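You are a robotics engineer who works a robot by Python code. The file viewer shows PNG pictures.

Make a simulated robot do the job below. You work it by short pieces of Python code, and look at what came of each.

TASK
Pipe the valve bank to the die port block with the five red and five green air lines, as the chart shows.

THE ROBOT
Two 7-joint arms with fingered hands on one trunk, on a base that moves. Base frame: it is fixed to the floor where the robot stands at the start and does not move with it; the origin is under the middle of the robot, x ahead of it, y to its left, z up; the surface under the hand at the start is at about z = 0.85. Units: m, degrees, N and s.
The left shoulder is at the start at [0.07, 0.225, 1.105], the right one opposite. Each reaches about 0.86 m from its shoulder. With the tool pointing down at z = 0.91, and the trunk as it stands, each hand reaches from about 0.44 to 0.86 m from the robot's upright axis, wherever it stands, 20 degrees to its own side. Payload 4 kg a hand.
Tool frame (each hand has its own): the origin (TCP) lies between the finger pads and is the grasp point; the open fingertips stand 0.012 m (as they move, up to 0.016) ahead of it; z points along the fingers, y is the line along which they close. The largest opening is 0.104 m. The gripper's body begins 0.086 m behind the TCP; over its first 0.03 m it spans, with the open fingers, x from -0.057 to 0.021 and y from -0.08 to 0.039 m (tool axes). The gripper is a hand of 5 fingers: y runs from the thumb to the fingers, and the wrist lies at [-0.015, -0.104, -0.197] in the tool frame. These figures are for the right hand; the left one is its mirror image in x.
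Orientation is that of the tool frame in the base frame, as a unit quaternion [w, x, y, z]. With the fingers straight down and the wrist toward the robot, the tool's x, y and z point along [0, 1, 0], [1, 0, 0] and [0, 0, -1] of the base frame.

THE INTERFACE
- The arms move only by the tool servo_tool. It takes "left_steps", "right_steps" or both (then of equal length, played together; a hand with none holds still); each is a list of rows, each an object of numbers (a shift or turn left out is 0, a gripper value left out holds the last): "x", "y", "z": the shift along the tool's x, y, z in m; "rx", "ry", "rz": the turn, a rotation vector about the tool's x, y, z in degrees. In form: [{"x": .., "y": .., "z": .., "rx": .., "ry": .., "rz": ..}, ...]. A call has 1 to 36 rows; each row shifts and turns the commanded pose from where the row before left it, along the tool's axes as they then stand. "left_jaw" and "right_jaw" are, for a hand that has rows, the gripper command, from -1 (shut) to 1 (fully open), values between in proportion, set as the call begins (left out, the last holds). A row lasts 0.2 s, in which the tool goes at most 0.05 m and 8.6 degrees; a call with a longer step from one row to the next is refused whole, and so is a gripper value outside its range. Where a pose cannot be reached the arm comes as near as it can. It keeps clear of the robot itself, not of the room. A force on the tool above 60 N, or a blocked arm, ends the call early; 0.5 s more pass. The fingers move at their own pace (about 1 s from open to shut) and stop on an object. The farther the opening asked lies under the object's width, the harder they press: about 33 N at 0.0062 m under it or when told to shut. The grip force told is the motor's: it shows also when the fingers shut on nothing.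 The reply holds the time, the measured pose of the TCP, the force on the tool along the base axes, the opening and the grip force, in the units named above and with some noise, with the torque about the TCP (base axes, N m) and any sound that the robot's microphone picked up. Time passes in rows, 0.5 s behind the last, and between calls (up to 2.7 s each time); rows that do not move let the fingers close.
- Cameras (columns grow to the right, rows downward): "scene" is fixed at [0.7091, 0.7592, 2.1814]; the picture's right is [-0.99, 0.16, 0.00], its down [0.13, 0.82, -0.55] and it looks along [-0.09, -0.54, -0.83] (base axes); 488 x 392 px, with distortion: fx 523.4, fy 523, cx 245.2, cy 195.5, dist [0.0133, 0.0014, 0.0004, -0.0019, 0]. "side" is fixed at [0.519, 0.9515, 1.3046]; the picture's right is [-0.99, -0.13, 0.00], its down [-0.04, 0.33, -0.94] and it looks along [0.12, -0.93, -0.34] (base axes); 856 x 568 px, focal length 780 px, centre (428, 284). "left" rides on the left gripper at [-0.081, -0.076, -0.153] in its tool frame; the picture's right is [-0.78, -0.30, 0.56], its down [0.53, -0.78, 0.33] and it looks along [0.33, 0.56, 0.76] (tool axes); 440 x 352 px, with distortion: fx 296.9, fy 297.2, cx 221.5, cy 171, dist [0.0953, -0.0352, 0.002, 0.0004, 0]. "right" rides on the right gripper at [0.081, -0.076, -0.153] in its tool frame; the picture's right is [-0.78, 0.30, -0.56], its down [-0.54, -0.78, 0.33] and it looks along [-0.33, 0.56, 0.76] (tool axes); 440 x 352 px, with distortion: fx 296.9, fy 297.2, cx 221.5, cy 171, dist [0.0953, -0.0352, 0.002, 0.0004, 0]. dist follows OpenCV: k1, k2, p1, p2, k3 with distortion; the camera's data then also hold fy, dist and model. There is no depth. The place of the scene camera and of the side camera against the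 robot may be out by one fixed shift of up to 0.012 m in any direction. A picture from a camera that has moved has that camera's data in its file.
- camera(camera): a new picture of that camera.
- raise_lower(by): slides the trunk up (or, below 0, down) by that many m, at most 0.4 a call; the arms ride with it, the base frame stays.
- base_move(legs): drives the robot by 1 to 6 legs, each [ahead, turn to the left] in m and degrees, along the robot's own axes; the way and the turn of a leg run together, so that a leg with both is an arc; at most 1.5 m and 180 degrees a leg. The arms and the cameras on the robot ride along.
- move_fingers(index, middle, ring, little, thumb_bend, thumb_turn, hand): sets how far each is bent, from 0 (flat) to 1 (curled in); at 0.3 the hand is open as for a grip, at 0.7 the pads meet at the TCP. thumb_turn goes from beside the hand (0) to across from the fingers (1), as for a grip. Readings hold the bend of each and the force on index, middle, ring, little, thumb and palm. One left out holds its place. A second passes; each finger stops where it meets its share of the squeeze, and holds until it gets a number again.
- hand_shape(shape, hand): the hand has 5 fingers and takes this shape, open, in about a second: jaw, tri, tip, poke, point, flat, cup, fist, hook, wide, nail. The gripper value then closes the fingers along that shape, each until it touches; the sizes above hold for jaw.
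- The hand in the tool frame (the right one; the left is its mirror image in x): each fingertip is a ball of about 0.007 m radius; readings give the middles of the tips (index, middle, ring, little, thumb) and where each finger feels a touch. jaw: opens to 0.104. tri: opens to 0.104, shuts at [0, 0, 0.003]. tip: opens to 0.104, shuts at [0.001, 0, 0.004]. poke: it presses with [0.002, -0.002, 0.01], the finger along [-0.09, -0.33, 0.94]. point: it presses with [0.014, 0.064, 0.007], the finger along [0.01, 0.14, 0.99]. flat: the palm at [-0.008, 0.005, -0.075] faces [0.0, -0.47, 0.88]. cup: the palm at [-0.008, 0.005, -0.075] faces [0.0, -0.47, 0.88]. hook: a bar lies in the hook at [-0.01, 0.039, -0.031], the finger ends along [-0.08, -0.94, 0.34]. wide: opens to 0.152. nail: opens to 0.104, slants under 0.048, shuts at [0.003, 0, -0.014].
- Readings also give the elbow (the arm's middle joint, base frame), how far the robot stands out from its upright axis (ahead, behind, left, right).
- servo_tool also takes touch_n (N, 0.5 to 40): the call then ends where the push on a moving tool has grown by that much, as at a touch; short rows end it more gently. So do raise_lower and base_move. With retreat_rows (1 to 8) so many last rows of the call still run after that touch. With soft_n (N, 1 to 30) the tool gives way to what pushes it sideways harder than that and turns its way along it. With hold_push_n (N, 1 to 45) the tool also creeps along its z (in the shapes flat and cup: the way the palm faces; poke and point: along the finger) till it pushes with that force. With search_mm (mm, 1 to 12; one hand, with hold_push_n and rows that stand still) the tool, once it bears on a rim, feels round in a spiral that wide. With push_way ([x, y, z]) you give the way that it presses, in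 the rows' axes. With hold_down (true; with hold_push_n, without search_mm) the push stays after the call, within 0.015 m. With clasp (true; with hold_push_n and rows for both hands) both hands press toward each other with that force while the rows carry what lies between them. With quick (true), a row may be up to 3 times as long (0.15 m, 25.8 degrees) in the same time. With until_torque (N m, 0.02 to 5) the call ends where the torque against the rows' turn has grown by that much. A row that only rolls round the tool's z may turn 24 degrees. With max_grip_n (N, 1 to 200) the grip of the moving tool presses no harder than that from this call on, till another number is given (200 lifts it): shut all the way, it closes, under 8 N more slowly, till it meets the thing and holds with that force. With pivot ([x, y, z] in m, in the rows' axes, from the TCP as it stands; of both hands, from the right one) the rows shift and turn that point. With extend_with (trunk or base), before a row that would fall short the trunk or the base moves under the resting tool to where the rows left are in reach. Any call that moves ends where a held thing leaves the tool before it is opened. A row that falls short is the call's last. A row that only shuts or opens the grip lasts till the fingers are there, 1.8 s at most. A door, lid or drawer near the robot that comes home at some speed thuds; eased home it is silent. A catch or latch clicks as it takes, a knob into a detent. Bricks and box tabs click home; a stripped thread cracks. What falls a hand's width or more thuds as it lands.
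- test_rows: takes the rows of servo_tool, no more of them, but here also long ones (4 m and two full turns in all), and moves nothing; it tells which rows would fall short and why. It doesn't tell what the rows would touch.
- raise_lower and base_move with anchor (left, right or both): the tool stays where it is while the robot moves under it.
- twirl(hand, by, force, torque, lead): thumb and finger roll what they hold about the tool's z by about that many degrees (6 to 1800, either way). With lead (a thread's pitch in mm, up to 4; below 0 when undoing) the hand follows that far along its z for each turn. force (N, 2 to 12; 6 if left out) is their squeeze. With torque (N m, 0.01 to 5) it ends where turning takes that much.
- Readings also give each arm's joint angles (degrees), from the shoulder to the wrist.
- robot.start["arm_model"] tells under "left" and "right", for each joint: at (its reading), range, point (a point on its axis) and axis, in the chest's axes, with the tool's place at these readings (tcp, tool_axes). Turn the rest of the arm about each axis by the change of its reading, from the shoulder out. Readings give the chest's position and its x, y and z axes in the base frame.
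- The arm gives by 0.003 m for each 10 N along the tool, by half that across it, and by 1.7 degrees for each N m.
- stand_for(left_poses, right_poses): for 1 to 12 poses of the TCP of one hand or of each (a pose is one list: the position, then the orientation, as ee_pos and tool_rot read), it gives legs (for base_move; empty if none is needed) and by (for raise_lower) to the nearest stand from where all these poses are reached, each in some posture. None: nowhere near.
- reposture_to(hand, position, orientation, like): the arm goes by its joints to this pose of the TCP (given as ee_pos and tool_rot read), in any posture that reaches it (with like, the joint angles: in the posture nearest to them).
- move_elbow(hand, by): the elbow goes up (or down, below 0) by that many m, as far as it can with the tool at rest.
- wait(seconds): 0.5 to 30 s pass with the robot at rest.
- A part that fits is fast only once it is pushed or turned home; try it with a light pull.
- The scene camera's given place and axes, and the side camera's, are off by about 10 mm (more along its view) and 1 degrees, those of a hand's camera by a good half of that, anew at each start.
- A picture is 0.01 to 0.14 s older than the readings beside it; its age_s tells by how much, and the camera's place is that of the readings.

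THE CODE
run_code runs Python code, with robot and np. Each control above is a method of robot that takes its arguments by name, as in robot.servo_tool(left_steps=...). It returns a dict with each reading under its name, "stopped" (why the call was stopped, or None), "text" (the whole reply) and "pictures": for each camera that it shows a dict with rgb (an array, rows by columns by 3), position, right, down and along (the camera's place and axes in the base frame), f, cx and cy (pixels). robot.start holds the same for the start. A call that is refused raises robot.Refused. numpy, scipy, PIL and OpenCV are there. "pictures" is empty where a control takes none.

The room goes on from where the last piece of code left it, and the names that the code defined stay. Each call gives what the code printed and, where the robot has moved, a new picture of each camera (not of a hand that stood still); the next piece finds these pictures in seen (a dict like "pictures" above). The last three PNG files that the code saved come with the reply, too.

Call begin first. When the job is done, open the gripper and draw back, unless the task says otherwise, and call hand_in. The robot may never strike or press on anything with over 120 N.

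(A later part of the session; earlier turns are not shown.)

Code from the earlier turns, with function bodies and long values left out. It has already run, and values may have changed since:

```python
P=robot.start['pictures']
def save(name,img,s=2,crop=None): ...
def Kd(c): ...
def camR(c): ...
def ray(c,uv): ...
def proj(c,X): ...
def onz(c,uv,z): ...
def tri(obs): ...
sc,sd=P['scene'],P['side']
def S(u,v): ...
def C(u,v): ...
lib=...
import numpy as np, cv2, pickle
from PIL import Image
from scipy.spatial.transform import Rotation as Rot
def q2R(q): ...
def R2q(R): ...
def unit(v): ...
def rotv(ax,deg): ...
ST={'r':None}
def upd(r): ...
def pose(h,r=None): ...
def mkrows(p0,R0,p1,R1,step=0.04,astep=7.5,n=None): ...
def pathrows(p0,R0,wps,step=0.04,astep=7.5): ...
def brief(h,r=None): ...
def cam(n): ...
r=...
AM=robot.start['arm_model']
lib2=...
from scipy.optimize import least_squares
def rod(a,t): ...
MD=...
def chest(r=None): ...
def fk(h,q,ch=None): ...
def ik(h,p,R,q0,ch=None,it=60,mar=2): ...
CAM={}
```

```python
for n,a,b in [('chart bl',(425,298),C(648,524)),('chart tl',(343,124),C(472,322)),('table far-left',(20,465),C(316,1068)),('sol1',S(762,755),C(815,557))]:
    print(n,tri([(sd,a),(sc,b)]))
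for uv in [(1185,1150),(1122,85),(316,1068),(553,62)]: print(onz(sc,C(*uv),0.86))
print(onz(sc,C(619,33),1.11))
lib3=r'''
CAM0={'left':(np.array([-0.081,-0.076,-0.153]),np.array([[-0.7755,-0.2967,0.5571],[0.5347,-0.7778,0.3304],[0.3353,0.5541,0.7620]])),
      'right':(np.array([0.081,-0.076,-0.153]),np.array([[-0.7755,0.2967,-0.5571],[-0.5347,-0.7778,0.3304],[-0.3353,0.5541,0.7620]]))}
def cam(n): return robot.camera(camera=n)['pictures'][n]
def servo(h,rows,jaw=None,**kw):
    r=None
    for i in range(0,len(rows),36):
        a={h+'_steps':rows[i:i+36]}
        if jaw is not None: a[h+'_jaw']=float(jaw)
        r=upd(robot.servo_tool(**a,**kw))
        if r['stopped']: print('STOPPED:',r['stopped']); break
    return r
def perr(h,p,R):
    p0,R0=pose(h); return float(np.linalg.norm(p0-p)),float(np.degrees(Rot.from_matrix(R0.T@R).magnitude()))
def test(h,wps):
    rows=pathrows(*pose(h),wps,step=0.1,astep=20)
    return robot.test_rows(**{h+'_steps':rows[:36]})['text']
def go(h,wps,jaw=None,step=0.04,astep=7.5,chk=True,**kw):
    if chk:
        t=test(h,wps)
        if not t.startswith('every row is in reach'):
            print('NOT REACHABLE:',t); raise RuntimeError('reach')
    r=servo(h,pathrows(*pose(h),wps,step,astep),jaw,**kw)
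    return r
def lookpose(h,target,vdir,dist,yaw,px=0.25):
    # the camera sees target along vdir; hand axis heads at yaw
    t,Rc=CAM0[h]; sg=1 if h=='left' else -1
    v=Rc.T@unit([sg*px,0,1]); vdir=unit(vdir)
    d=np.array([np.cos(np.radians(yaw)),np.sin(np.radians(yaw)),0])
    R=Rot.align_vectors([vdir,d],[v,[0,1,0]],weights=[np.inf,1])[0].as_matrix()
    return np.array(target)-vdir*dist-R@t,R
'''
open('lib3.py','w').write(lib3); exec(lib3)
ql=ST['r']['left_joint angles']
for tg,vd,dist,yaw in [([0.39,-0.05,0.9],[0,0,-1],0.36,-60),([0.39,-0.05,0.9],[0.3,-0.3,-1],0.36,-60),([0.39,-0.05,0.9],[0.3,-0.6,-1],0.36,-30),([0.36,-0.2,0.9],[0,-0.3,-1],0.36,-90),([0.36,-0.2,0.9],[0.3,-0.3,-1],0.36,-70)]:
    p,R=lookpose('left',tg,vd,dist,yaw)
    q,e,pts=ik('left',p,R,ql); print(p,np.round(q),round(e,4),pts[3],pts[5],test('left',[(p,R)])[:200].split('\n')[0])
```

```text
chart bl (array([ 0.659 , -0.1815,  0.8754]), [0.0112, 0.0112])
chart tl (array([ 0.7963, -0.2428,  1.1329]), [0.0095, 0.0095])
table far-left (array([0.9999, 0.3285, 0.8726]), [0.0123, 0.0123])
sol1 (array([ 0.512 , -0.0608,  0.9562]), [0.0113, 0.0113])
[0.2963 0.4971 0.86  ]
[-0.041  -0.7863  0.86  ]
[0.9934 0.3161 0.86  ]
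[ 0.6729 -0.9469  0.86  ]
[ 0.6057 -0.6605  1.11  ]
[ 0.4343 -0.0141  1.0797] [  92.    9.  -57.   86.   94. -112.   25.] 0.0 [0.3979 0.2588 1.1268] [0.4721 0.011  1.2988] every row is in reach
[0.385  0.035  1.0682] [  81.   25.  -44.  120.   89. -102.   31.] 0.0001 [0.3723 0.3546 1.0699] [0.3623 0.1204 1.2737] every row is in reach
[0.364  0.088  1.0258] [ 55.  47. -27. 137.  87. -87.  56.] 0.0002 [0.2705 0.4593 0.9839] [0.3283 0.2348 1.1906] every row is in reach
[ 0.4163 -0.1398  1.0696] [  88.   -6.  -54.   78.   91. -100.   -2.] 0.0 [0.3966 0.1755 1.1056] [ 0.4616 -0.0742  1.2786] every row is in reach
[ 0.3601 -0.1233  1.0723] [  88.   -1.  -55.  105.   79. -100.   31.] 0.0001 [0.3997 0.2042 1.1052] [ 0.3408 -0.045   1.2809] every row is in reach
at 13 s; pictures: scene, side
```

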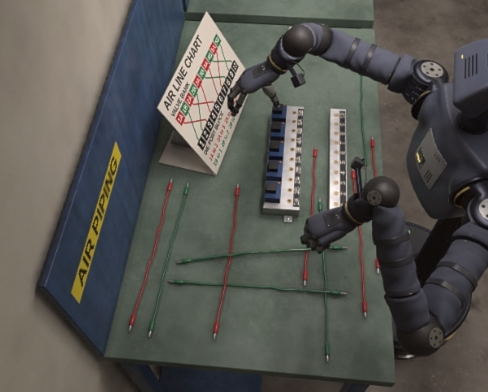

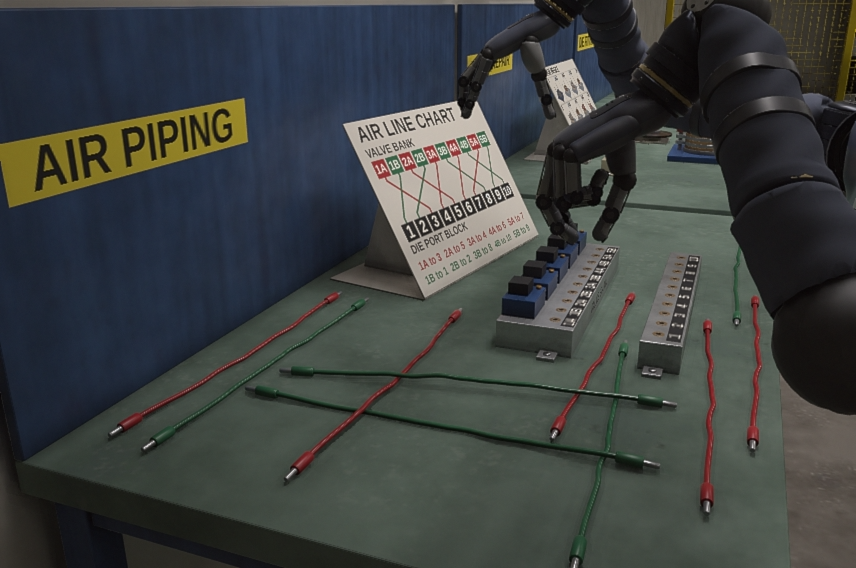

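```python
upd(robot.hand_shape(shape='tip',hand='right')); upd(robot.hand_shape(shape='tip',hand='left'))
upd(robot.servo_tool(left_steps=[{}]*3,right_steps=[{}]*3,left_jaw=-0.6,right_jaw=-0.6))
VIEWS=[]
def snap(h):
    r=robot.camera(camera=h); c=r['pictures'][h]
    c=dict(c); c['name']=h
    if h in('left','right'):
        c['tp'],c['tR']=pose(h,r if h+'_ee_pos' in r else None); c['q']=ST['r'][h+'_joint angles']
    return c
print(robot.camera(camera='right').keys())
for tg,vd,dist,yaw in [([0.38,-0.2,0.9],[0,0,-1],0.38,50),([0.37,-0.25,0.9],[0.3,0.3,-1],0.36,50),([0.37,-0.25,0.9],[0.0,0.6,-1],0.36,60),([0.37,-0.25,0.9],[-0.3,0.3,-1],0.33,90),([0.38,-0.14,0.9],[0.0,0.3,-1],0.33,80)]:
    p,R=lookpose('right',tg,vd,dist,yaw)
    t=test('right',[(p,R)]); print(p,t.split('\n')[0][:200])
    if t.startswith('every'):
        go('right',[(p,R)]); upd(robot.wait(seconds=0.5)); print(perr('right',p,R),ST['r']['right_joint angles'],ST['r']['chest position']); VIEWS.append(snap('right'))
def sheet(name,ims,cols=3,s=1.3):
    ims=list(ims)
    while len(ims)%cols: ims.append(np.zeros_like(ims[0]))
    save(name,np.vstack([np.hstack(ims[i:i+cols]) for i in range(0,len(ims),cols)]),s)
sheet('a.png',[v['rgb'] for v in VIEWS])
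```

```text
dict_keys(['stopped', 'text', 'taken', 'pictures'])
[ 0.4174 -0.2431  1.0997] every row is in reach
(0.0022523409475398316, 0.12169287066350512) [99.0, 52.1, -62.4, 101.2, -69.2, 112.2, -167.4] [0.0012, 0.0009, 1.1067]
[ 0.3583 -0.3422  1.0641] right hand would fall short: row 2 (row 2: joint 6, 7 at its end (1 is at the shoulder); short by 0.049 m and 9.0 degrees; another posture of the arm reaches the last pose; with extend_with the robot 
[ 0.4117 -0.3758  1.0341] right hand would fall short: row 1, 2 (row 1: joint 6, 7 at its end (1 is at the shoulder); short by 0.038 m and 8.0 degrees; another posture of the arm reaches the last pose; with extend_with the rob
[ 0.4646 -0.3     1.0193] right hand would fall short: row 1, 2, 3 (row 1: joint 6, 7 at its end (1 is at the shoulder); short by 0.023 m and 9.0 degrees; another posture of the arm reaches the last pose; with extend_with the 
[ 0.4338 -0.2012  1.038 ] right hand would fall short: row 1, 2 (row 1: joint 6, 7 at its end (1 is at the shoulder); short by 0.015 m and 7.0 degrees; another posture of the arm reaches the last pose; with extend_with the rob
at 21 s; pictures: scene, right, left, side, a.png
```

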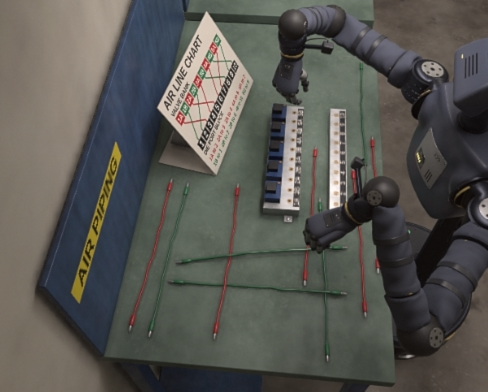

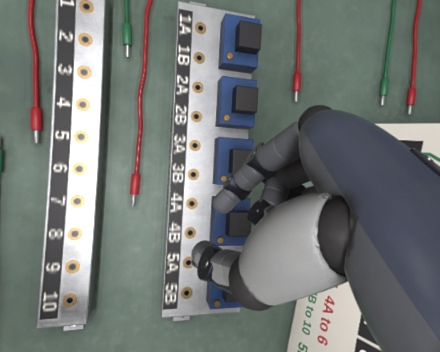

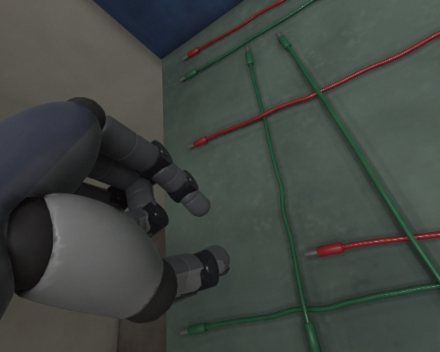

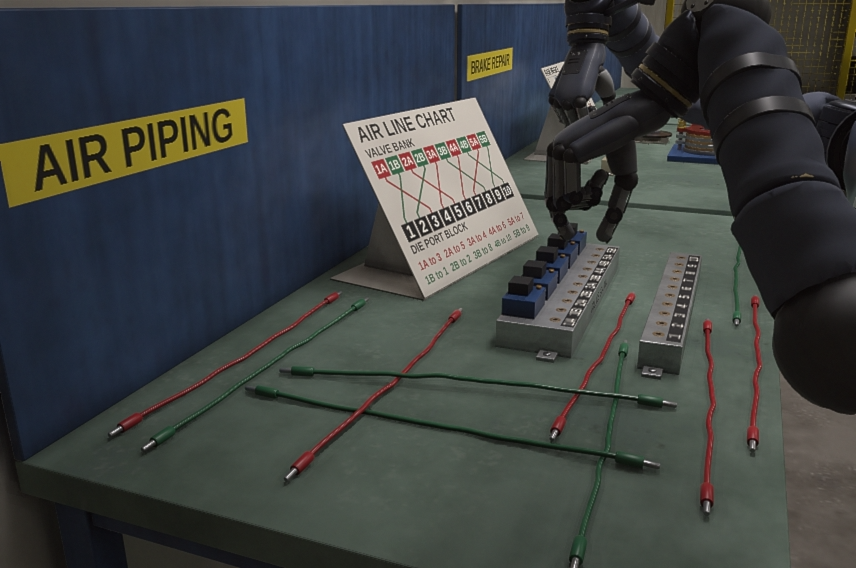

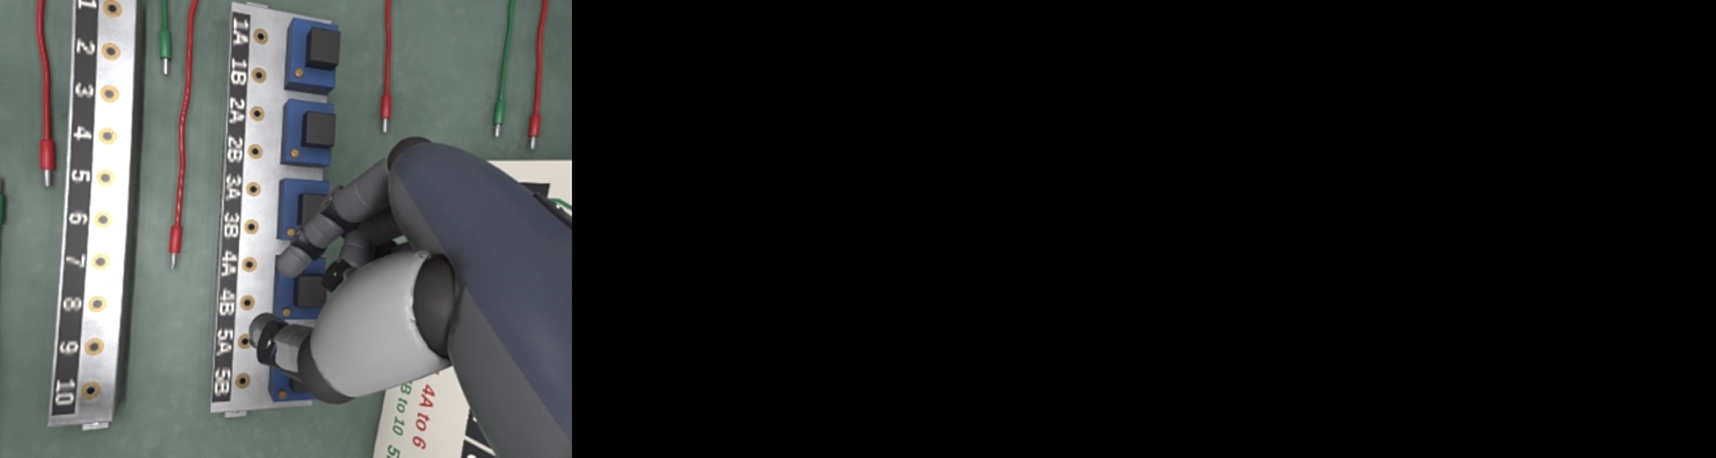

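```python
r=upd(robot.base_move(legs=[[-0.2,0],[0,-14.5]])); print(r['text'])
r=upd(robot.raise_lower(by=0.08)); print(r['chest position'],r['left_ee_pos'],r['right_ee_pos'])
```

```text
time_s: 23.5
left_ee_pos: [0.3038, 0.0777, 1.0824]
left_tool_rot: [0.0, 0.791, 0.611, 0.0]
left_ft_force: [-0.1, -0.1, -0.4]
left_torque: [0.08, 0.01, 0.0]
left_grip_width: 0.0189
left_finger_force: 0.1
left_shape: tip
left_bend: [0.62, 0.93, 0.95, 0.96, 0.63, 1.0]
left_finger forces: [0.0, 0.0, 0.1, 0.0, 0.0, 0.0]
left_fingertips: [[-0.0005, 0.0174, 0.0042], [0.0081, -0.0037, -0.0466], [0.0246, -0.0068, -0.0543], [0.0355, -0.0077, -0.0618], [0.0001, -0.0175, 0.0035]]
left_joint angles: [81.0, 46.0, -41.4, 123.3, 69.3, -115.0, 59.3]
left_elbow: [0.214, 0.3609, 1.0855]
right_ee_pos: [0.1422, -0.3417, 1.1007]
right_tool_rot: [-0.177, 0.462, 0.851, -0.177]
right_ft_force: [-0.5, -0.4, 0.1]
right_torque: [-0.01, 0.0, 0.01]
right_grip_width: 0.0222
right_finger_force: 0.0
right_shape: tip
right_bend: [0.62, 0.93, 0.95, 0.96, 0.61, 1.0]
right_finger forces: [0.0, 0.1, 0.1, 0.0, 0.0, 0.1]
right_fingertips: [[0.0003, 0.0166, 0.004], [-0.0098, -0.0025, -0.0471], [-0.0251, -0.0069, -0.0551], [-0.0371, -0.008, -0.0622], [-0.0006, -0.0183, 0.0033]]
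right_joint angles: [98.9, 52.1, -62.3, 101.3, -69.2, 112.2, -167.4]
right_elbow: [-0.0449, -0.5286, 1.1487]
trunk travel left (down, up): [-0.601, 0.339]
robot x, y, heading: [-0.1998, 0.0004, -14.5]
stands out: [0.51, 0.27, 0.53, 0.553]
chest position: [-0.1987, -0.0015, 1.1047]
chest axes: [[0.9676, -0.2525, 0.0], [0.2525, 0.9676, 0.0005], [-0.0001, -0.0005, 1.0]]
[-0.1978, -0.0003, 1.1842] [0.3048, 0.0793, 1.1614] [0.1434, -0.3408, 1.1792]
at 25 s; pictures: scene, right, left, side
```

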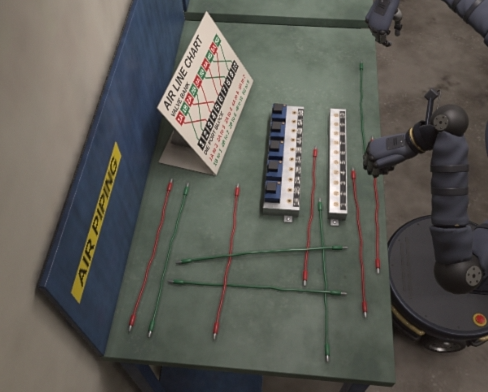

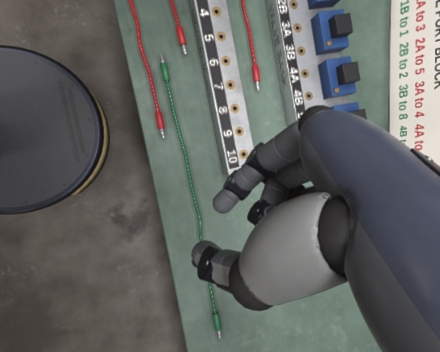

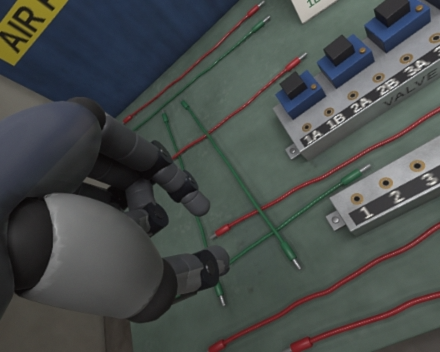

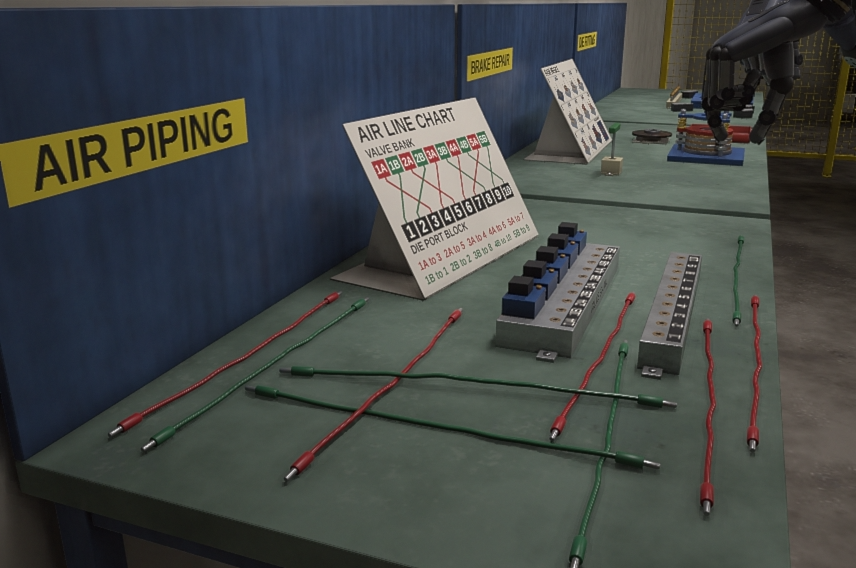

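```python
SC0=snap('scene');SD0=snap('side')
VL=[snap('left')];VR=VIEWS+[snap('right')]
for tg,vd,dist,yaw in [([0.39,-0.08,0.9],[0.3,-0.3,-1],0.36,-50),([0.37,-0.12,0.9],[0,0,-1],0.33,-60),([0.36,-0.2,0.9],[0,-0.3,-1],0.33,-90),([0.34,-0.26,0.9],[0.3,-0.3,-1],0.30,-70),([0.36,-0.22,0.9],[0.7,-0.5,-1],0.34,-40),([0.37,-0.15,0.9],[0.7,-0.7,-1],0.34,-10),([0.39,-0.05,0.9],[0.2,-0.7,-1],0.30,-40),([0.39,-0.05,0.9],[-0.2,-0.4,-1],0.30,-80),([0.38,-0.1,0.9],[0.5,0.0,-1],0.32,-30)]:
    p,R=lookpose('left',tg,vd,dist,yaw)
    t=test('left',[(p,R)]); print(p,t.split('\n')[0][:200])
    if t.startswith('every') and p[2]>0.99:
        go('left',[(p,R)]); upd(robot.wait(seconds=0.5)); print(perr('left',p,R),ST['r']['left_joint angles'],ST['r']['chest position']); VL.append(snap('left'))
sheet('a.png',[v['rgb'] for v in VL],4,1)
```

```text
[0.3783 0.0122 1.0641] every row is in reach
(0.005010092860890966, 0.44030022638962496) [73.2, 43.0, -50.6, 100.3, 78.6, -86.2, 17.3] [-0.1988, 0.0005, 1.181]
[ 0.4143 -0.0841  1.0497] every row is in reach
(0.005160875589693426, 0.33778978241859176) [87.1, 10.0, -62.4, 50.2, 78.5, -100.1, -1.9] [-0.1981, -0.0004, 1.1815]
[ 0.4163 -0.1484  1.0408] every row is in reach
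(0.0016225245420835321, 0.06903914069714254) [85.0, 4.0, -56.2, 43.0, 83.9, -92.8, -34.7] [-0.1979, 0.0002, 1.1821]
[ 0.3567 -0.1999  1.017 ] every row is in reach
(0.0007649627730855842, 0.41588443211926535) [78.7, 10.6, -64.1, 77.8, 68.5, -80.4, 6.3] [-0.1983, 0.0004, 1.1798]
[ 0.3064 -0.1117  1.019 ] every row is in reach
(0.004115231309441348, 0.3633483513103124) [63.1, 32.6, -59.8, 121.7, 41.0, -78.6, 51.4] [-0.1968, -0.0001, 1.1892]
[ 0.2914 -0.0236  0.9812] every row is in reach
[0.3971 0.0615 0.9715] every row is in reach
[0.4632 0.0114 0.992 ] every row is in reach
(0.0014185908571439346, 0.32109818941118595) [80.9, 18.0, -56.3, 30.5, 95.1, -98.0, -44.8] [-0.1981, -0.0003, 1.1904]
[ 0.3381 -0.0478  1.0353] every row is in reach
(0.0035469294704177866, 0.5860796978839715) [78.9, 33.0, -67.1, 111.0, 56.3, -95.1, 53.1] [-0.1981, 0.0004, 1.1869]
at 41 s; pictures: scene, left, side, a.png
```

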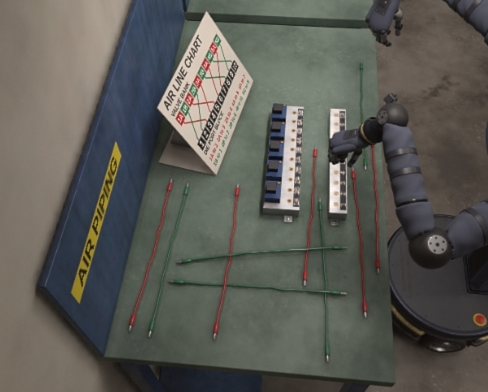

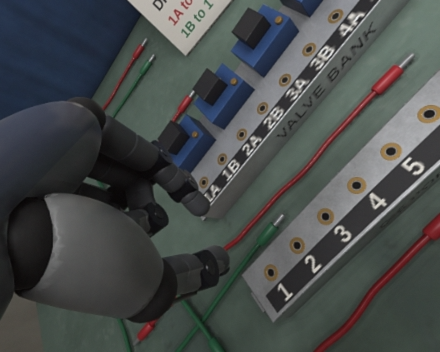

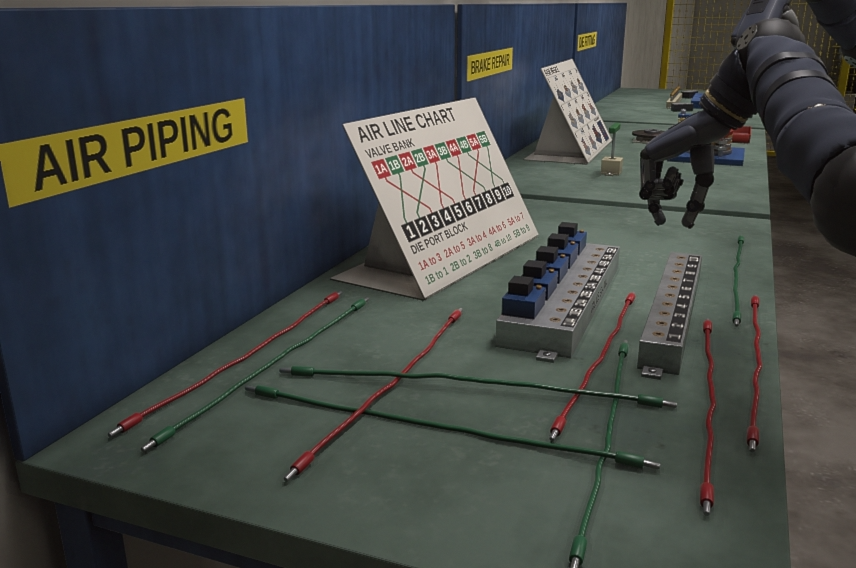

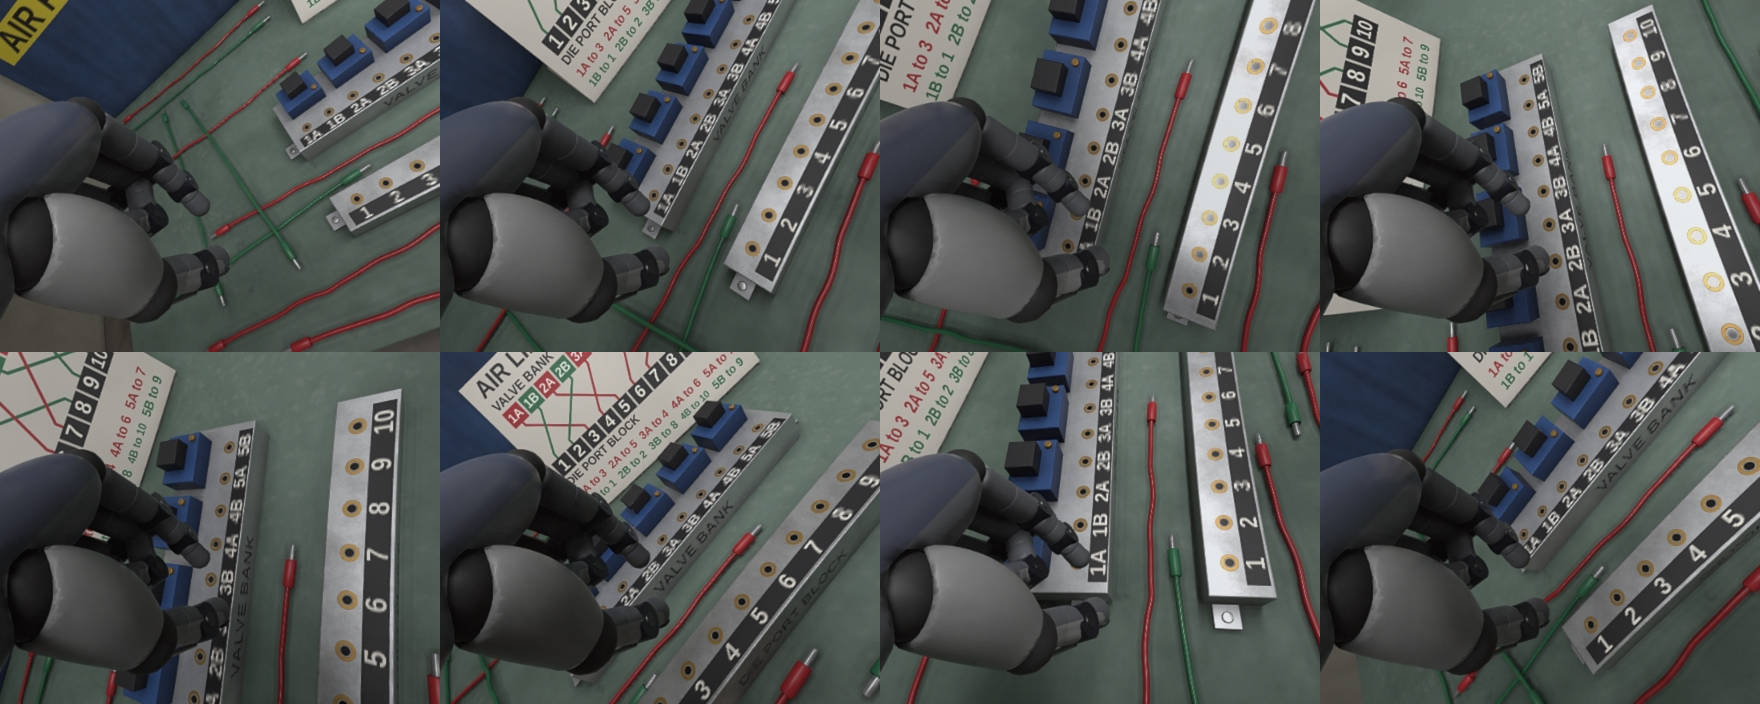

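```python
lib4=r'''
from scipy import ndimage as ndi
def warp(c,ctr,ex,ey,half,res,img=None):
    hx,hy=(half,half) if np.isscalar(half) else half
    a=np.arange(-hx,hx+1e-9,res);b=np.arange(-hy,hy+1e-9,res)
    A,B=np.meshgrid(a,b);X=np.array(ctr)+A[...,None]*np.array(ex)+B[...,None]*np.array(ey)
    uv=fproj(c,X.reshape(-1,3)).reshape(A.shape+(2,)).astype(np.float32)
    im=cv2.remap(c['rgb'] if img is None else img,uv[...,0],uv[...,1],cv2.INTER_CUBIC,borderMode=cv2.BORDER_CONSTANT)
    return im,X,uv
def fproj(c,X):
    X=np.array(X,float);Xc=(X-np.array(c['position']))@camR(c).T
    z=np.maximum(Xc[...,2],1e-3);x=Xc[...,0]/z;y=Xc[...,1]/z
    d=c.get('dist',np.zeros(5));r2=np.minimum(x*x+y*y,2.0);k=1+d[0]*r2+d[1]*r2*r2
    xd=x*k+2*d[2]*x*y+d[3]*(r2+2*x*x);yd=y*k+d[2]*(r2+2*y*y)+2*d[3]*x*y
    return np.stack([c['f']*xd+c['cx'],c.get('fy',c['f'])*yd+c['cy']],-1)
def ringfind(c,X0,sr=0.012,res=0.0004):
    uv=fproj(c,X0);H,W=c['rgb'].shape[:2]
    if not(6<uv[0]<W-6 and 6<uv[1]<H-6): return None
    im,X,_=warp(c,X0,[1,0,0],[0,1,0],sr+0.010,res);f=im.astype(np.float32)
    ye=(f[...,0]+f[...,1])/2-f[...,2]; ye=np.where(f[...,0]>1.6*f[...,1],0,ye).astype(np.float32)
    n=int(0.010/res);g=np.arange(-n,n+1)*res;rr=np.hypot(*np.meshgrid(g,g))
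    T=ndi.gaussian_filter(((rr<0.0072)&(rr>0.0036)).astype(np.float32),0.001/res)
    m=cv2.matchTemplate(ye,T,cv2.TM_CCOEFF_NORMED);j,i=np.unravel_index(m.argmax(),m.shape)
    if i in(0,m.shape[1]-1) or j in(0,m.shape[0]-1): return None
    di=0.5*(m[j,i-1]-m[j,i+1])/(m[j,i-1]-2*m[j,i]+m[j,i+1]);dj=0.5*(m[j-1,i]-m[j+1,i])/(m[j-1,i]-2*m[j,i]+m[j+1,i])
    Xb=X[j+n,i+n]+np.array([di*res,dj*res,0])
    return fproj(c,Xb),float(m[j,i]),Xb
'''
open('lib4.py','w').write(lib4); exec(lib4)
# rough init from two left views
print(tri([(VL[0],(306,126)),(VL[7],(205,183))]),tri([(VL[0],(357,198)),(VL[7],(271,272))]),tri([(VL[4],(357,427-352)),(VL[3],(1629-1320,37))]),tri([(VL[4],(225,447-352)),(VL[3],(1519-1320,80))]))
```

```text
(array([ 0.4807, -0.0338,  0.9065]), [0.001, 0.001]) (array([ 0.3478, -0.0024,  0.9089]), [0.0006, 0.0006]) (array([ 0.2713, -0.3425,  0.8951]), [0.0016, 0.0016]) (array([ 0.4121, -0.3748,  0.9008]), [0.0019, 0.0019])
at 41 s; pictures: none, as the robot has not moved
```

```python
def ports(b):
    # b: v0x,v0y,vyaw,d0x,d0y,dyaw,pitch,z
    k=np.arange(10)[:,None]
    V=np.array([b[0],b[1],b[7]])+k*b[6]*np.array([np.sin(b[2]),-np.cos(b[2]),0])
    D=np.array([b[3],b[4],b[7]])+k*b[6]*np.array([np.sin(b[5]),-np.cos(b[5]),0])
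    return np.vstack([V,D])
def adj(c,x):
    # x: shift (camera axes, m), rotvec (camera axes)
    d=dict(c);Rc=camR(c);U,_,Vt=np.linalg.svd(Rc);Rc=U@Vt
    d['position']=np.array(c['position'])+Rc.T@x[:3]
    Rn=Rot.from_rotvec(x[3:6]).as_matrix()@Rc
    d['right'],d['down'],d['along']=Rn; return d
b0=np.array([0.484,-0.034,np.radians(-13),0.349,-0.003,np.radians(-13.5),0.038,0.90])
CAL={k:np.zeros(6) for k in('left','right','scene','side')}
def detect(views,PX,sr,th=0.6):
    obs=[]
    for vi,c in enumerate(views):
        ca=adj(c,CAL[c['name']])
        for k,X in enumerate(PX):
            o=ringfind(ca,X,sr)
            if o and o[1]>th: obs.append((vi,k,o[0],o[1],o[2]-X))
    return obs
obs=detect(VL,ports(b0),0.016)
print(len(obs),np.bincount([o[0] for o in obs]))
def ba(views,obs,b0,names,per=False):
    vi=np.array([o[0] for o in obs]);k=np.array([o[1] for o in obs]);uv=np.array([o[2] for o in obs])
    def f(x):
        PX=ports(x[:8]);res=np.zeros_like(uv)
        for i,c in enumerate(views):
            j=names.index(c['name']);cx=x[8+6*j:14+6*j].copy()
            if per: cx=cx+x[8+6*len(names)+6*i:14+6*len(names)+6*i]
            m=vi==i
            if m.any(): res[m]=fproj(adj(c,cx),PX[k[m]])-uv[m]
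        pr=[x[8+6*j:14+6*j]/np.array([.01]*3+[.02]*3)*0.3 for j in range(len(names))]
        if per: pr.append((x[8+6*len(names):].reshape(-1,6)/np.array([.0007]*3+[.002]*3)*0.3).ravel())
        return np.r_[res.ravel(),np.concatenate(pr)]
    x0=np.r_[b0,np.concatenate([CAL[n] for n in names]),np.zeros(6*len(views) if per else 0)]
    s=least_squares(f,x0,loss='soft_l1',f_scale=0.7,x_scale=0.001)
    return s.x,s.fun[:2*len(obs)].reshape(-1,2),vi
x,res,vi=ba(VL,obs,b0,['left'])
print(x,np.degrees(x[[2,5]]))
for i in range(len(VL)): print(i,(vi==i).sum(),res[vi==i].mean(0),res[vi==i].std(0))
x,res,vi=ba(VL,obs,b0,['left'],True)
print(x[:14],np.degrees(x[[2,5]])); print(x[14:].reshape(-1,6))
for i in range(len(VL)): print(i,(vi==i).sum(),res[vi==i].mean(0),res[vi==i].std(0))
for c in VL: print(c['tR'].T@(c['position']-c['tp']), Rot.from_matrix(camR(c)@c['tR']@CAM0['left'][1].T).as_rotvec(degrees=True))
```

```text
114 [ 9 16 16 18 13 15 14 13]
[ 0.4823 -0.0362 -0.2445  0.3514 -0.0034 -0.245   0.038   0.8914  0.0119  0.0025  0.0152 -0.0047  0.005  -0.0092] [-14.011  -14.0392]
0 9 [-0.1475 -0.3285] [0.2512 0.1246]
1 16 [-0.6973 -0.4705] [0.2845 0.2558]
2 16 [-0.7614 -0.523 ] [4.3204 0.2527]
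3 18 [0.0634 0.2742] [0.1668 0.2995]
4 13 [-0.6112 -0.2346] [0.125  0.2363]
5 15 [0.4035 0.4244] [0.2288 0.0879]
6 14 [0.3665 0.1105] [0.0725 0.2368]
7 13 [0.0244 0.6725] [0.2129 0.2046]
[ 0.4823 -0.0358 -0.2415  0.3511 -0.0034 -0.2413  0.038   0.8908  0.0113  0.0018  0.016  -0.0015  0.0034 -0.0069] [-13.8397 -13.8253]
[[-0.0003  0.0001 -0.0005 -0.0008 -0.0002 -0.    ]
 [-0.0001 -0.0004  0.0007 -0.0007  0.0007  0.0002]
 [ 0.0003 -0.0004 -0.     -0.0008 -0.0001 -0.0002]
 [-0.      0.0001 -0.0006  0.0011  0.0007  0.0012]
 [-0.0005 -0.0001 -0.0002 -0.0002  0.001  -0.    ]
 [ 0.0001  0.0003  0.0003  0.0004 -0.001  -0.0007]
 [ 0.0003  0.0001 -0.0001  0.0003 -0.0005  0.0003]
 [ 0.0003  0.0004  0.0004  0.0007 -0.0006 -0.0009]]
0 9 [0.0014 0.0035] [0.2227 0.0689]
1 16 [ 0.0025 -0.0056] [0.0536 0.0234]
2 16 [-1.0646 -0.0281] [4.309  0.2264]
3 18 [0.0012 0.0169] [0.0473 0.1966]
4 13 [0.0008 0.0089] [0.077  0.2211]
5 15 [0.0049 0.0051] [0.1217 0.0241]
6 14 [0.0023 0.0027] [0.0458 0.0416]
7 13 [0.0067 0.0028] [0.0416 0.0323]
[-0.0817 -0.0757 -0.1528] [-0.0559 -0.0337  0.0032]
[-0.0822 -0.0761 -0.1524] [-0.0149 -0.0586  0.0964]
[-0.0809 -0.0761 -0.155 ] [-0.0785 -0.0586  0.1146]
[-0.0815 -0.0754 -0.1526] [-0.1989  0.0439  0.0533]
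[-0.082  -0.0766 -0.1527] [-0.0772  0.0987  0.1976]
[-0.0814 -0.0753 -0.1531] [-0.0665  0.0285  0.0771]
[-0.0813 -0.0772 -0.154 ] [-0.0923  0.1729  0.1227]
[-0.0824 -0.0752 -0.1538] [-0.067  -0.1136  0.0154]
at 41 s; pictures: none, as the robot has not moved
```

```python
B=x[:8].copy();CAL['left']=x[8:14].copy()
def rawcam(c):
    d=dict(c);t,Rc=CAM0[c['name']];d['position']=c['tp']+c['tR']@t;d['right'],d['down'],d['along']=Rc@c['tR'].T;return d
obs=detect(VL,ports(B),0.003,0.7); print(len(obs))
for nm,VV in(('given',VL),('toolpose',[rawcam(c) for c in VL])):
    x,res,vi=ba(VV,obs,B,['left']);print(nm,x,res.std(0))
c=adj(VL[7],CAL['left'])
im=cv2.resize(c['rgb'],None,fx=3,fy=3,interpolation=cv2.INTER_CUBIC)
for cc,col in((c,(0,255,0)),(VL[7],(255,0,0))):
  for t in np.array(ST['r']['left_fingertips'])[[0,4]]:
    X=c['tp']+c['tR']@t;uv=fproj(cc,X);rad=0.007*297/np.linalg.norm(X-cc['position'])
    cv2.circle(im,tuple(np.round((uv+.5)*3-.5).astype(int)),int(rad*3),col,1)
Image.fromarray(im[400:950,400:950]).resize((1100,1100)).save('a.png')
PX=ports(B)
for nm,c,k,uvs in(('scene',SC0,[0,9,10,19],[C(868,602),C(883,338),C(1008,611),C(1008,345)]),('side',SD0,[0,9,10,19],[S(900,917),S(1079,636),S(1313,975),S(1404,670)])):
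    print(nm,fproj(c,PX[k])-np.array(uvs))
for c in VR: print(fproj(c,PX[[0,9,10,19]]))
```

```text
110
given [ 0.4825 -0.0362 -0.2449  0.3515 -0.0034 -0.2449  0.038   0.8914  0.0119  0.0027  0.0155 -0.0052  0.0052 -0.0089] [0.4427 0.4333]
toolpose [ 0.4824 -0.0365 -0.248   0.3516 -0.0033 -0.2478  0.038   0.8938  0.0114  0.0014  0.0133 -0.0076  0.0048 -0.0102] [0.3584 0.3747]
scene [[-10.6708   4.5354]
 [-10.8796   4.9242]
 [-10.9744   4.7262]
 [-11.2835   5.1255]]
side [[-6.45   10.4188]
 [-6.6846  8.8707]
 [-7.001  10.6988]
 [-7.2475  9.2373]]
[[199.8446  32.0041]
 [189.7123 293.8223]
 [ 87.0043  12.5221]
 [ 74.4765 302.8626]]
[[279.6903 -64.117 ]
 [316.9441 141.203 ]
 [200.4305 -60.4735]
 [245.0564 156.9766]]
at 41 s; pictures: a.png
```

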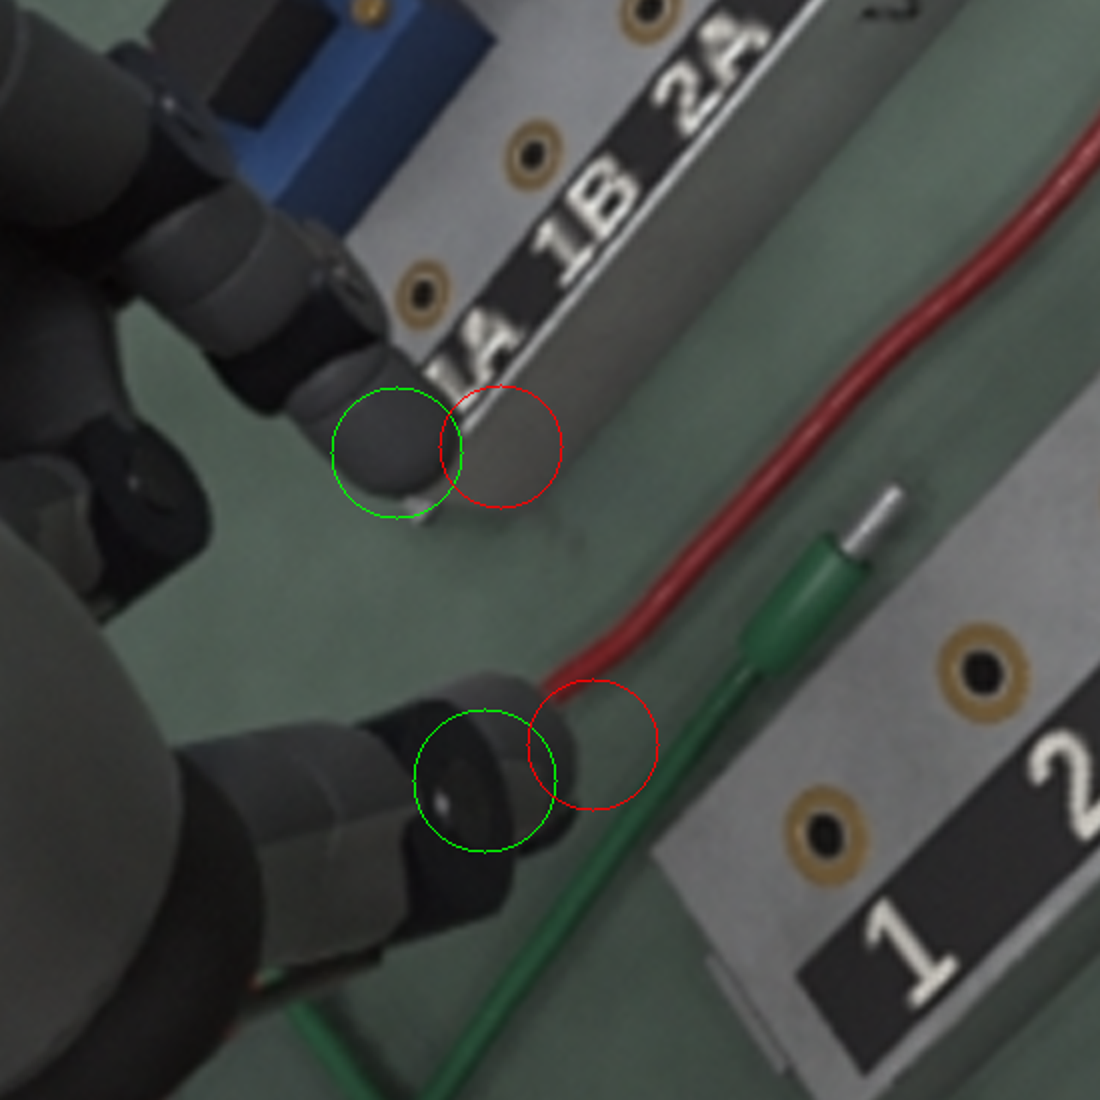

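```python
lib5=r'''
YAW0=-14.05
UU=np.array([np.cos(np.radians(YAW0)),np.sin(np.radians(YAW0)),0]);WW=np.array([-UU[1],UU[0],0]);ZZ=np.array([0,0,1.]);DN=-ZZ
def T(u,w,z): return u*UU+w*WW+z*ZZ
def uwz(p): p=np.array(p); return np.stack([p@UU,p@WW,p[...,2]],-1)
def hd(yaw): return np.cos(np.radians(yaw))*UU+np.sin(np.radians(yaw))*WW
SG={'left':1,'right':-1}
def insR(h,yaw,a):
    d=hd(yaw);sa,ca=np.sin(np.radians(a)),np.cos(np.radians(a))
    z=d*sa+DN*ca;x=SG[h]*(-d*ca+DN*sa);return np.array([x,np.cross(z,x),z]).T
def pickR(h,yaw,a):
    e=hd(yaw);sa,ca=np.sin(np.radians(a)),np.cos(np.radians(a))
    z=e*ca+DN*sa;x=SG[h]*(e*sa-DN*ca);return np.array([x,np.cross(z,x),z]).T
def info(h):
    r=ST['r'];p,R=pose(h);print(h,'uwz',uwz(p),'q',r[h+'_joint angles'],'elb',uwz(r[h+'_elbow']),'F',r[h+'_ft_force'],'w',r[h+'_grip_width'],'ff',r[h+'_finger forces'],'chest',uwz(r['chest position']))
'''
open('lib5.py','w').write(lib5); exec(lib5)
print(uwz(ports(B))[[0,9,10,19]])
info('left');info('right')
for p,R in [(T(0.38,-0.02,1.03),insR('left',-60,45)),(T(0.36,-0.1,1.02),insR('left',-20,50)),(T(0.30,-0.05,1.02),insR('left',10,55)),(T(0.42,0.02,1.03),insR('left',-110,45)),(T(0.42,0.06,1.05),insR('left',-150,30))]:
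    t=test('left',[(p,R)]); print(p,t.split('\n')[0][:200])
    if t.startswith('every'):
        go('left',[(p,R)]); e1=perr('left',p,R); upd(robot.wait(seconds=0.5)); print(e1,perr('left',p,R)); info('left'); VL.append(snap('left'))
sheet('a.png',[v['rgb'] for v in VL[8:]],3,1.3)
```

```text
[[ 0.4766  0.0824  0.8908]
 [ 0.4778 -0.2597  0.8908]
 [ 0.3415  0.0819  0.8908]
 [ 0.3428 -0.2601  0.8908]]
left uwz [0.3404 0.0387 1.0336] q [78.9, 33.0, -67.1, 111.0, 56.3, -95.1, 53.1] elb [0.1657 0.3394 1.1391] F [-0.3, -0.4, 0.6] w 0.0189 ff [0.1, 0.0, 0.0, 0.0, 0.1, 0.0] chest [-0.1923 -0.0477  1.1869]
right uwz [ 0.2201 -0.2951  1.1809] q [98.4, 52.1, -61.7, 101.4, -69.4, 112.5, -167.3] elb [ 0.0876 -0.5238  1.2284] F [-0.2, 0.4, -0.3] w 0.0222 ff [0.0, 0.0, 0.0, 0.0, 0.0, 0.0] chest [-0.1923 -0.0477  1.1869]
[ 0.3638 -0.1117  1.03  ] every row is in reach
(0.000756828363364551, 0.4432760755248225) (0.002422926657579582, 0.5562698284387426)
left uwz [ 0.3788 -0.0221  1.0299] q [57.8, 31.3, -58.3, 119.8, 23.5, -84.6, 114.3] elb [0.133  0.3334 1.0412] F [0.2, 0.7, 0.7] w 0.0189 ff [0.0, 0.0, 0.0, 0.0, 0.0, 0.0] chest [-0.1923 -0.0478  1.1864]
[ 0.325  -0.1844  1.02  ] every row is in reach
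(0.0019038572487373555, 0.16553661550236004) (0.001594243409690371, 0.2740383256368085)
left uwz [ 0.3604 -0.0985  1.0201] q [40.0, -11.4, -53.5, 101.5, -35.8, -115.1, 120.2] elb [0.0946 0.0923 0.9471] F [0.1, -0.2, 0.6] w 0.0189 ff [0.0, 0.0, 0.0, 0.1, 0.0, 0.1] chest [-0.1918 -0.0481  1.1869]
[ 0.2789 -0.1213  1.02  ] left hand would fall short: row 1, 2 (row 1: the arm would meet the robot's body; short by 0.035 m and 14.0 degrees; another posture of the arm reaches the last pose; with extend_with the robot looks 
[ 0.4123 -0.0826  1.03  ] every row is in reach
(0.0014931184415039333, 0.28563934611724273) (0.0016814252915712735, 0.43362791660806244)
left uwz [0.4186 0.0193 1.0307] q [52.4, 29.1, -32.3, 87.0, 78.1, -69.9, 29.1] elb [0.1273 0.3255 1.0216] F [-1.0, 0.8, -0.5] w 0.0189 ff [0.0, 0.1, 0.0, 0.0, 0.0, 0.1] chest [-0.1922 -0.0478  1.1865]
[ 0.422  -0.0438  1.05  ] every row is in reach
(0.0017284774014905454, 0.3989383156795829) (0.0018665322624806249, 0.3758940867562803)
left uwz [0.4204 0.0582 1.0497] q [71.7, 20.5, -37.3, 54.9, 91.1, -96.9, -19.9] elb [0.1804 0.2777 1.1052] F [0.1, -0.4, 0.0] w 0.0189 ff [0.0, 0.0, 0.1, 0.0, 0.0, 0.1] chest [-0.1923 -0.0479  1.1866]
at 52 s; pictures: scene, left, side, a.png
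```

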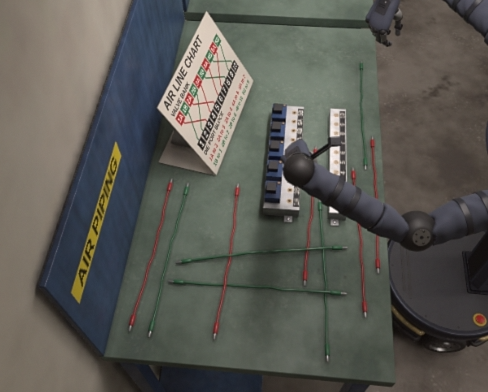

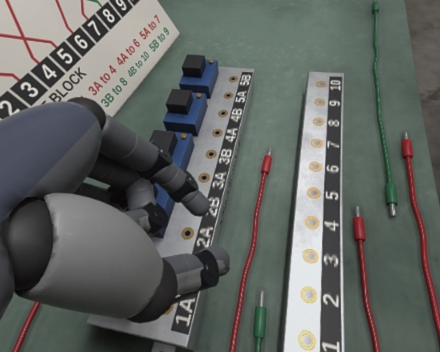

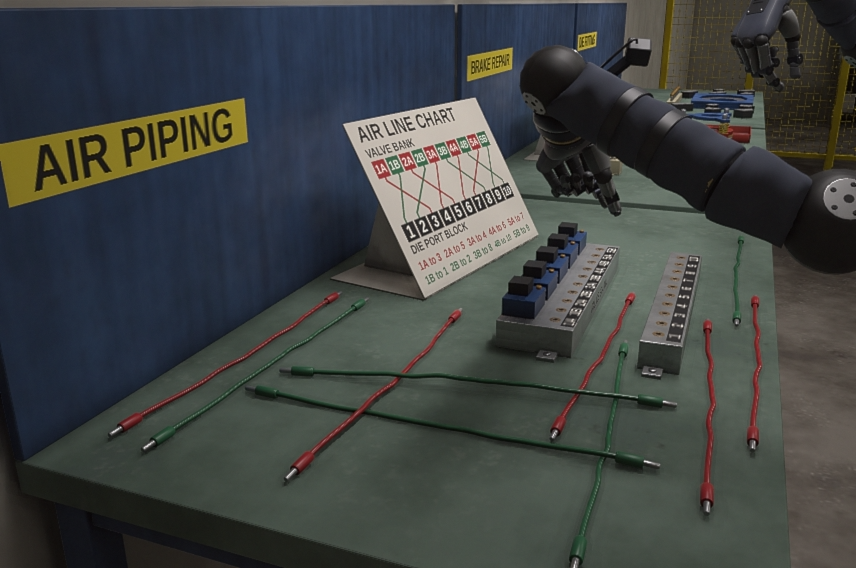

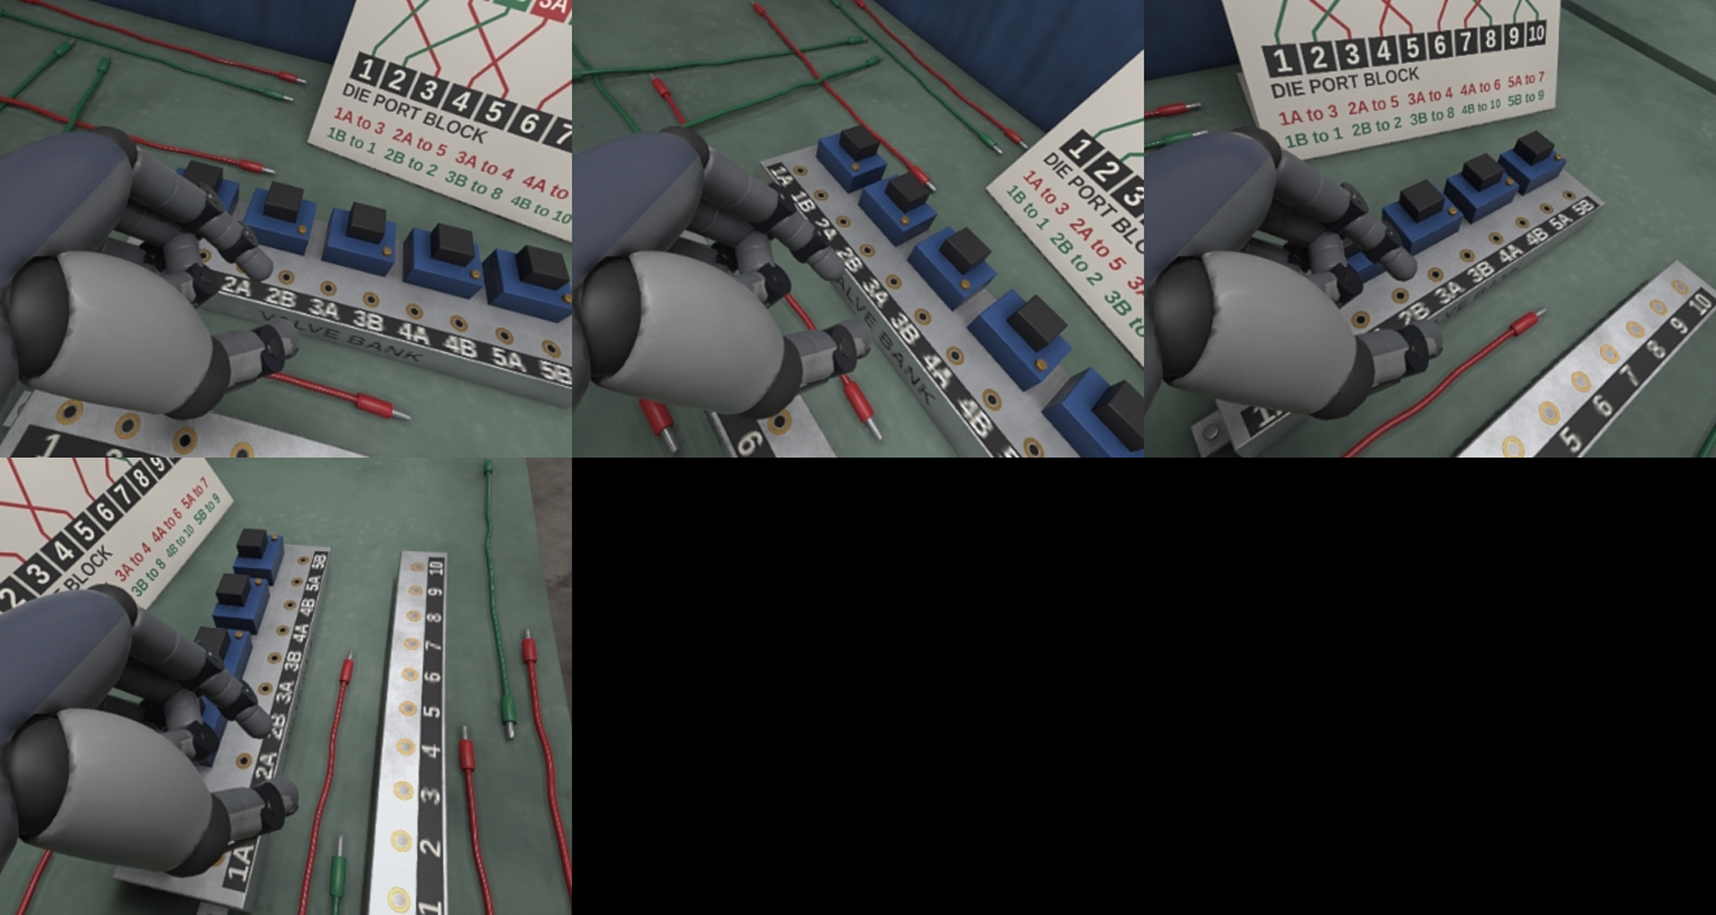

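```python
r=upd(robot.raise_lower(by=0.16)); info('left');info('right')
go('left',[(T(0.36,0.25,1.2),insR('left',-100,30))]); info('left')
p,R=T(0.30,-0.30,1.22),insR('right',90,30)
q,e,pts=ik('right',p,R,[60,30,-40,90,70,-80,30]);print(q,e)
try:
    r=upd(robot.reposture_to(hand='right',position=list(map(float,p)),orientation=R2q(R),like=list(map(float,q)))); print(r['text'][:300]); info('right')
except robot.Refused as ex: print(ex)
```

```text
left uwz [0.4206 0.0598 1.2096] q [72.2, 20.9, -38.2, 55.0, 92.0, -96.5, -19.6] elb [0.1816 0.2789 1.263 ] F [0.2, 0.3, 0.2] w 0.0189 ff [0.0, 0.0, 0.0, 0.1, 0.0, 0.0] chest [-0.1915 -0.0483  1.3455]
right uwz [ 0.221  -0.2949  1.3396] q [99.3, 52.2, -62.6, 101.1, -69.0, 112.3, -167.4] elb [ 0.0822 -0.5264  1.3883] F [0.2, -0.7, 0.7] w 0.0222 ff [0.0, 0.0, 0.0, 0.0, 0.0, 0.1] chest [-0.1915 -0.0483  1.3455]
left uwz [0.36   0.2503 1.1983] q [40.8, 60.2, -19.6, 98.8, 87.4, -73.7, 22.0] elb [0.0085 0.4586 1.228 ] F [1.2, -0.1, 0.3] w 0.0189 ff [0.0, 0.1, 0.0, 0.0, 0.0, 0.0] chest [-0.1909 -0.048   1.3433]
[ 35.9799  65.6653 -16.9874 121.1195  78.2093 -71.9594  49.7376] 1.4392296717014766e-05
time_s: 61.1
left_ee_pos: [0.4097, 0.1558, 1.1984]
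left_tool_rot: [0.141, 0.811, 0.524, -0.219]
left_ft_force: [0.1, -0.7, 0.3]
left_torque: [-0.02, -0.03, 0.0]
left_grip_width: 0.0189
left_finger_force: 0.1
left_shape: tip
left_bend: [0.62, 0.93, 0.95, 0.96, 0.63, 1.0]
left_finger forces: [0.1, 0.0
right uwz [ 0.2997 -0.2996  1.2202] q [36.0, 66.2, -17.8, 120.9, 78.3, -70.8, 49.6] elb [-0.0303 -0.5721  1.2424] F [0.0, 1.0, -0.1] w 0.0222 ff [0.0, 0.0, 0.0, 0.0, 0.1, 0.1] chest [-0.1915 -0.0476  1.3438]
at 61 s; pictures: scene, right, left, side
```

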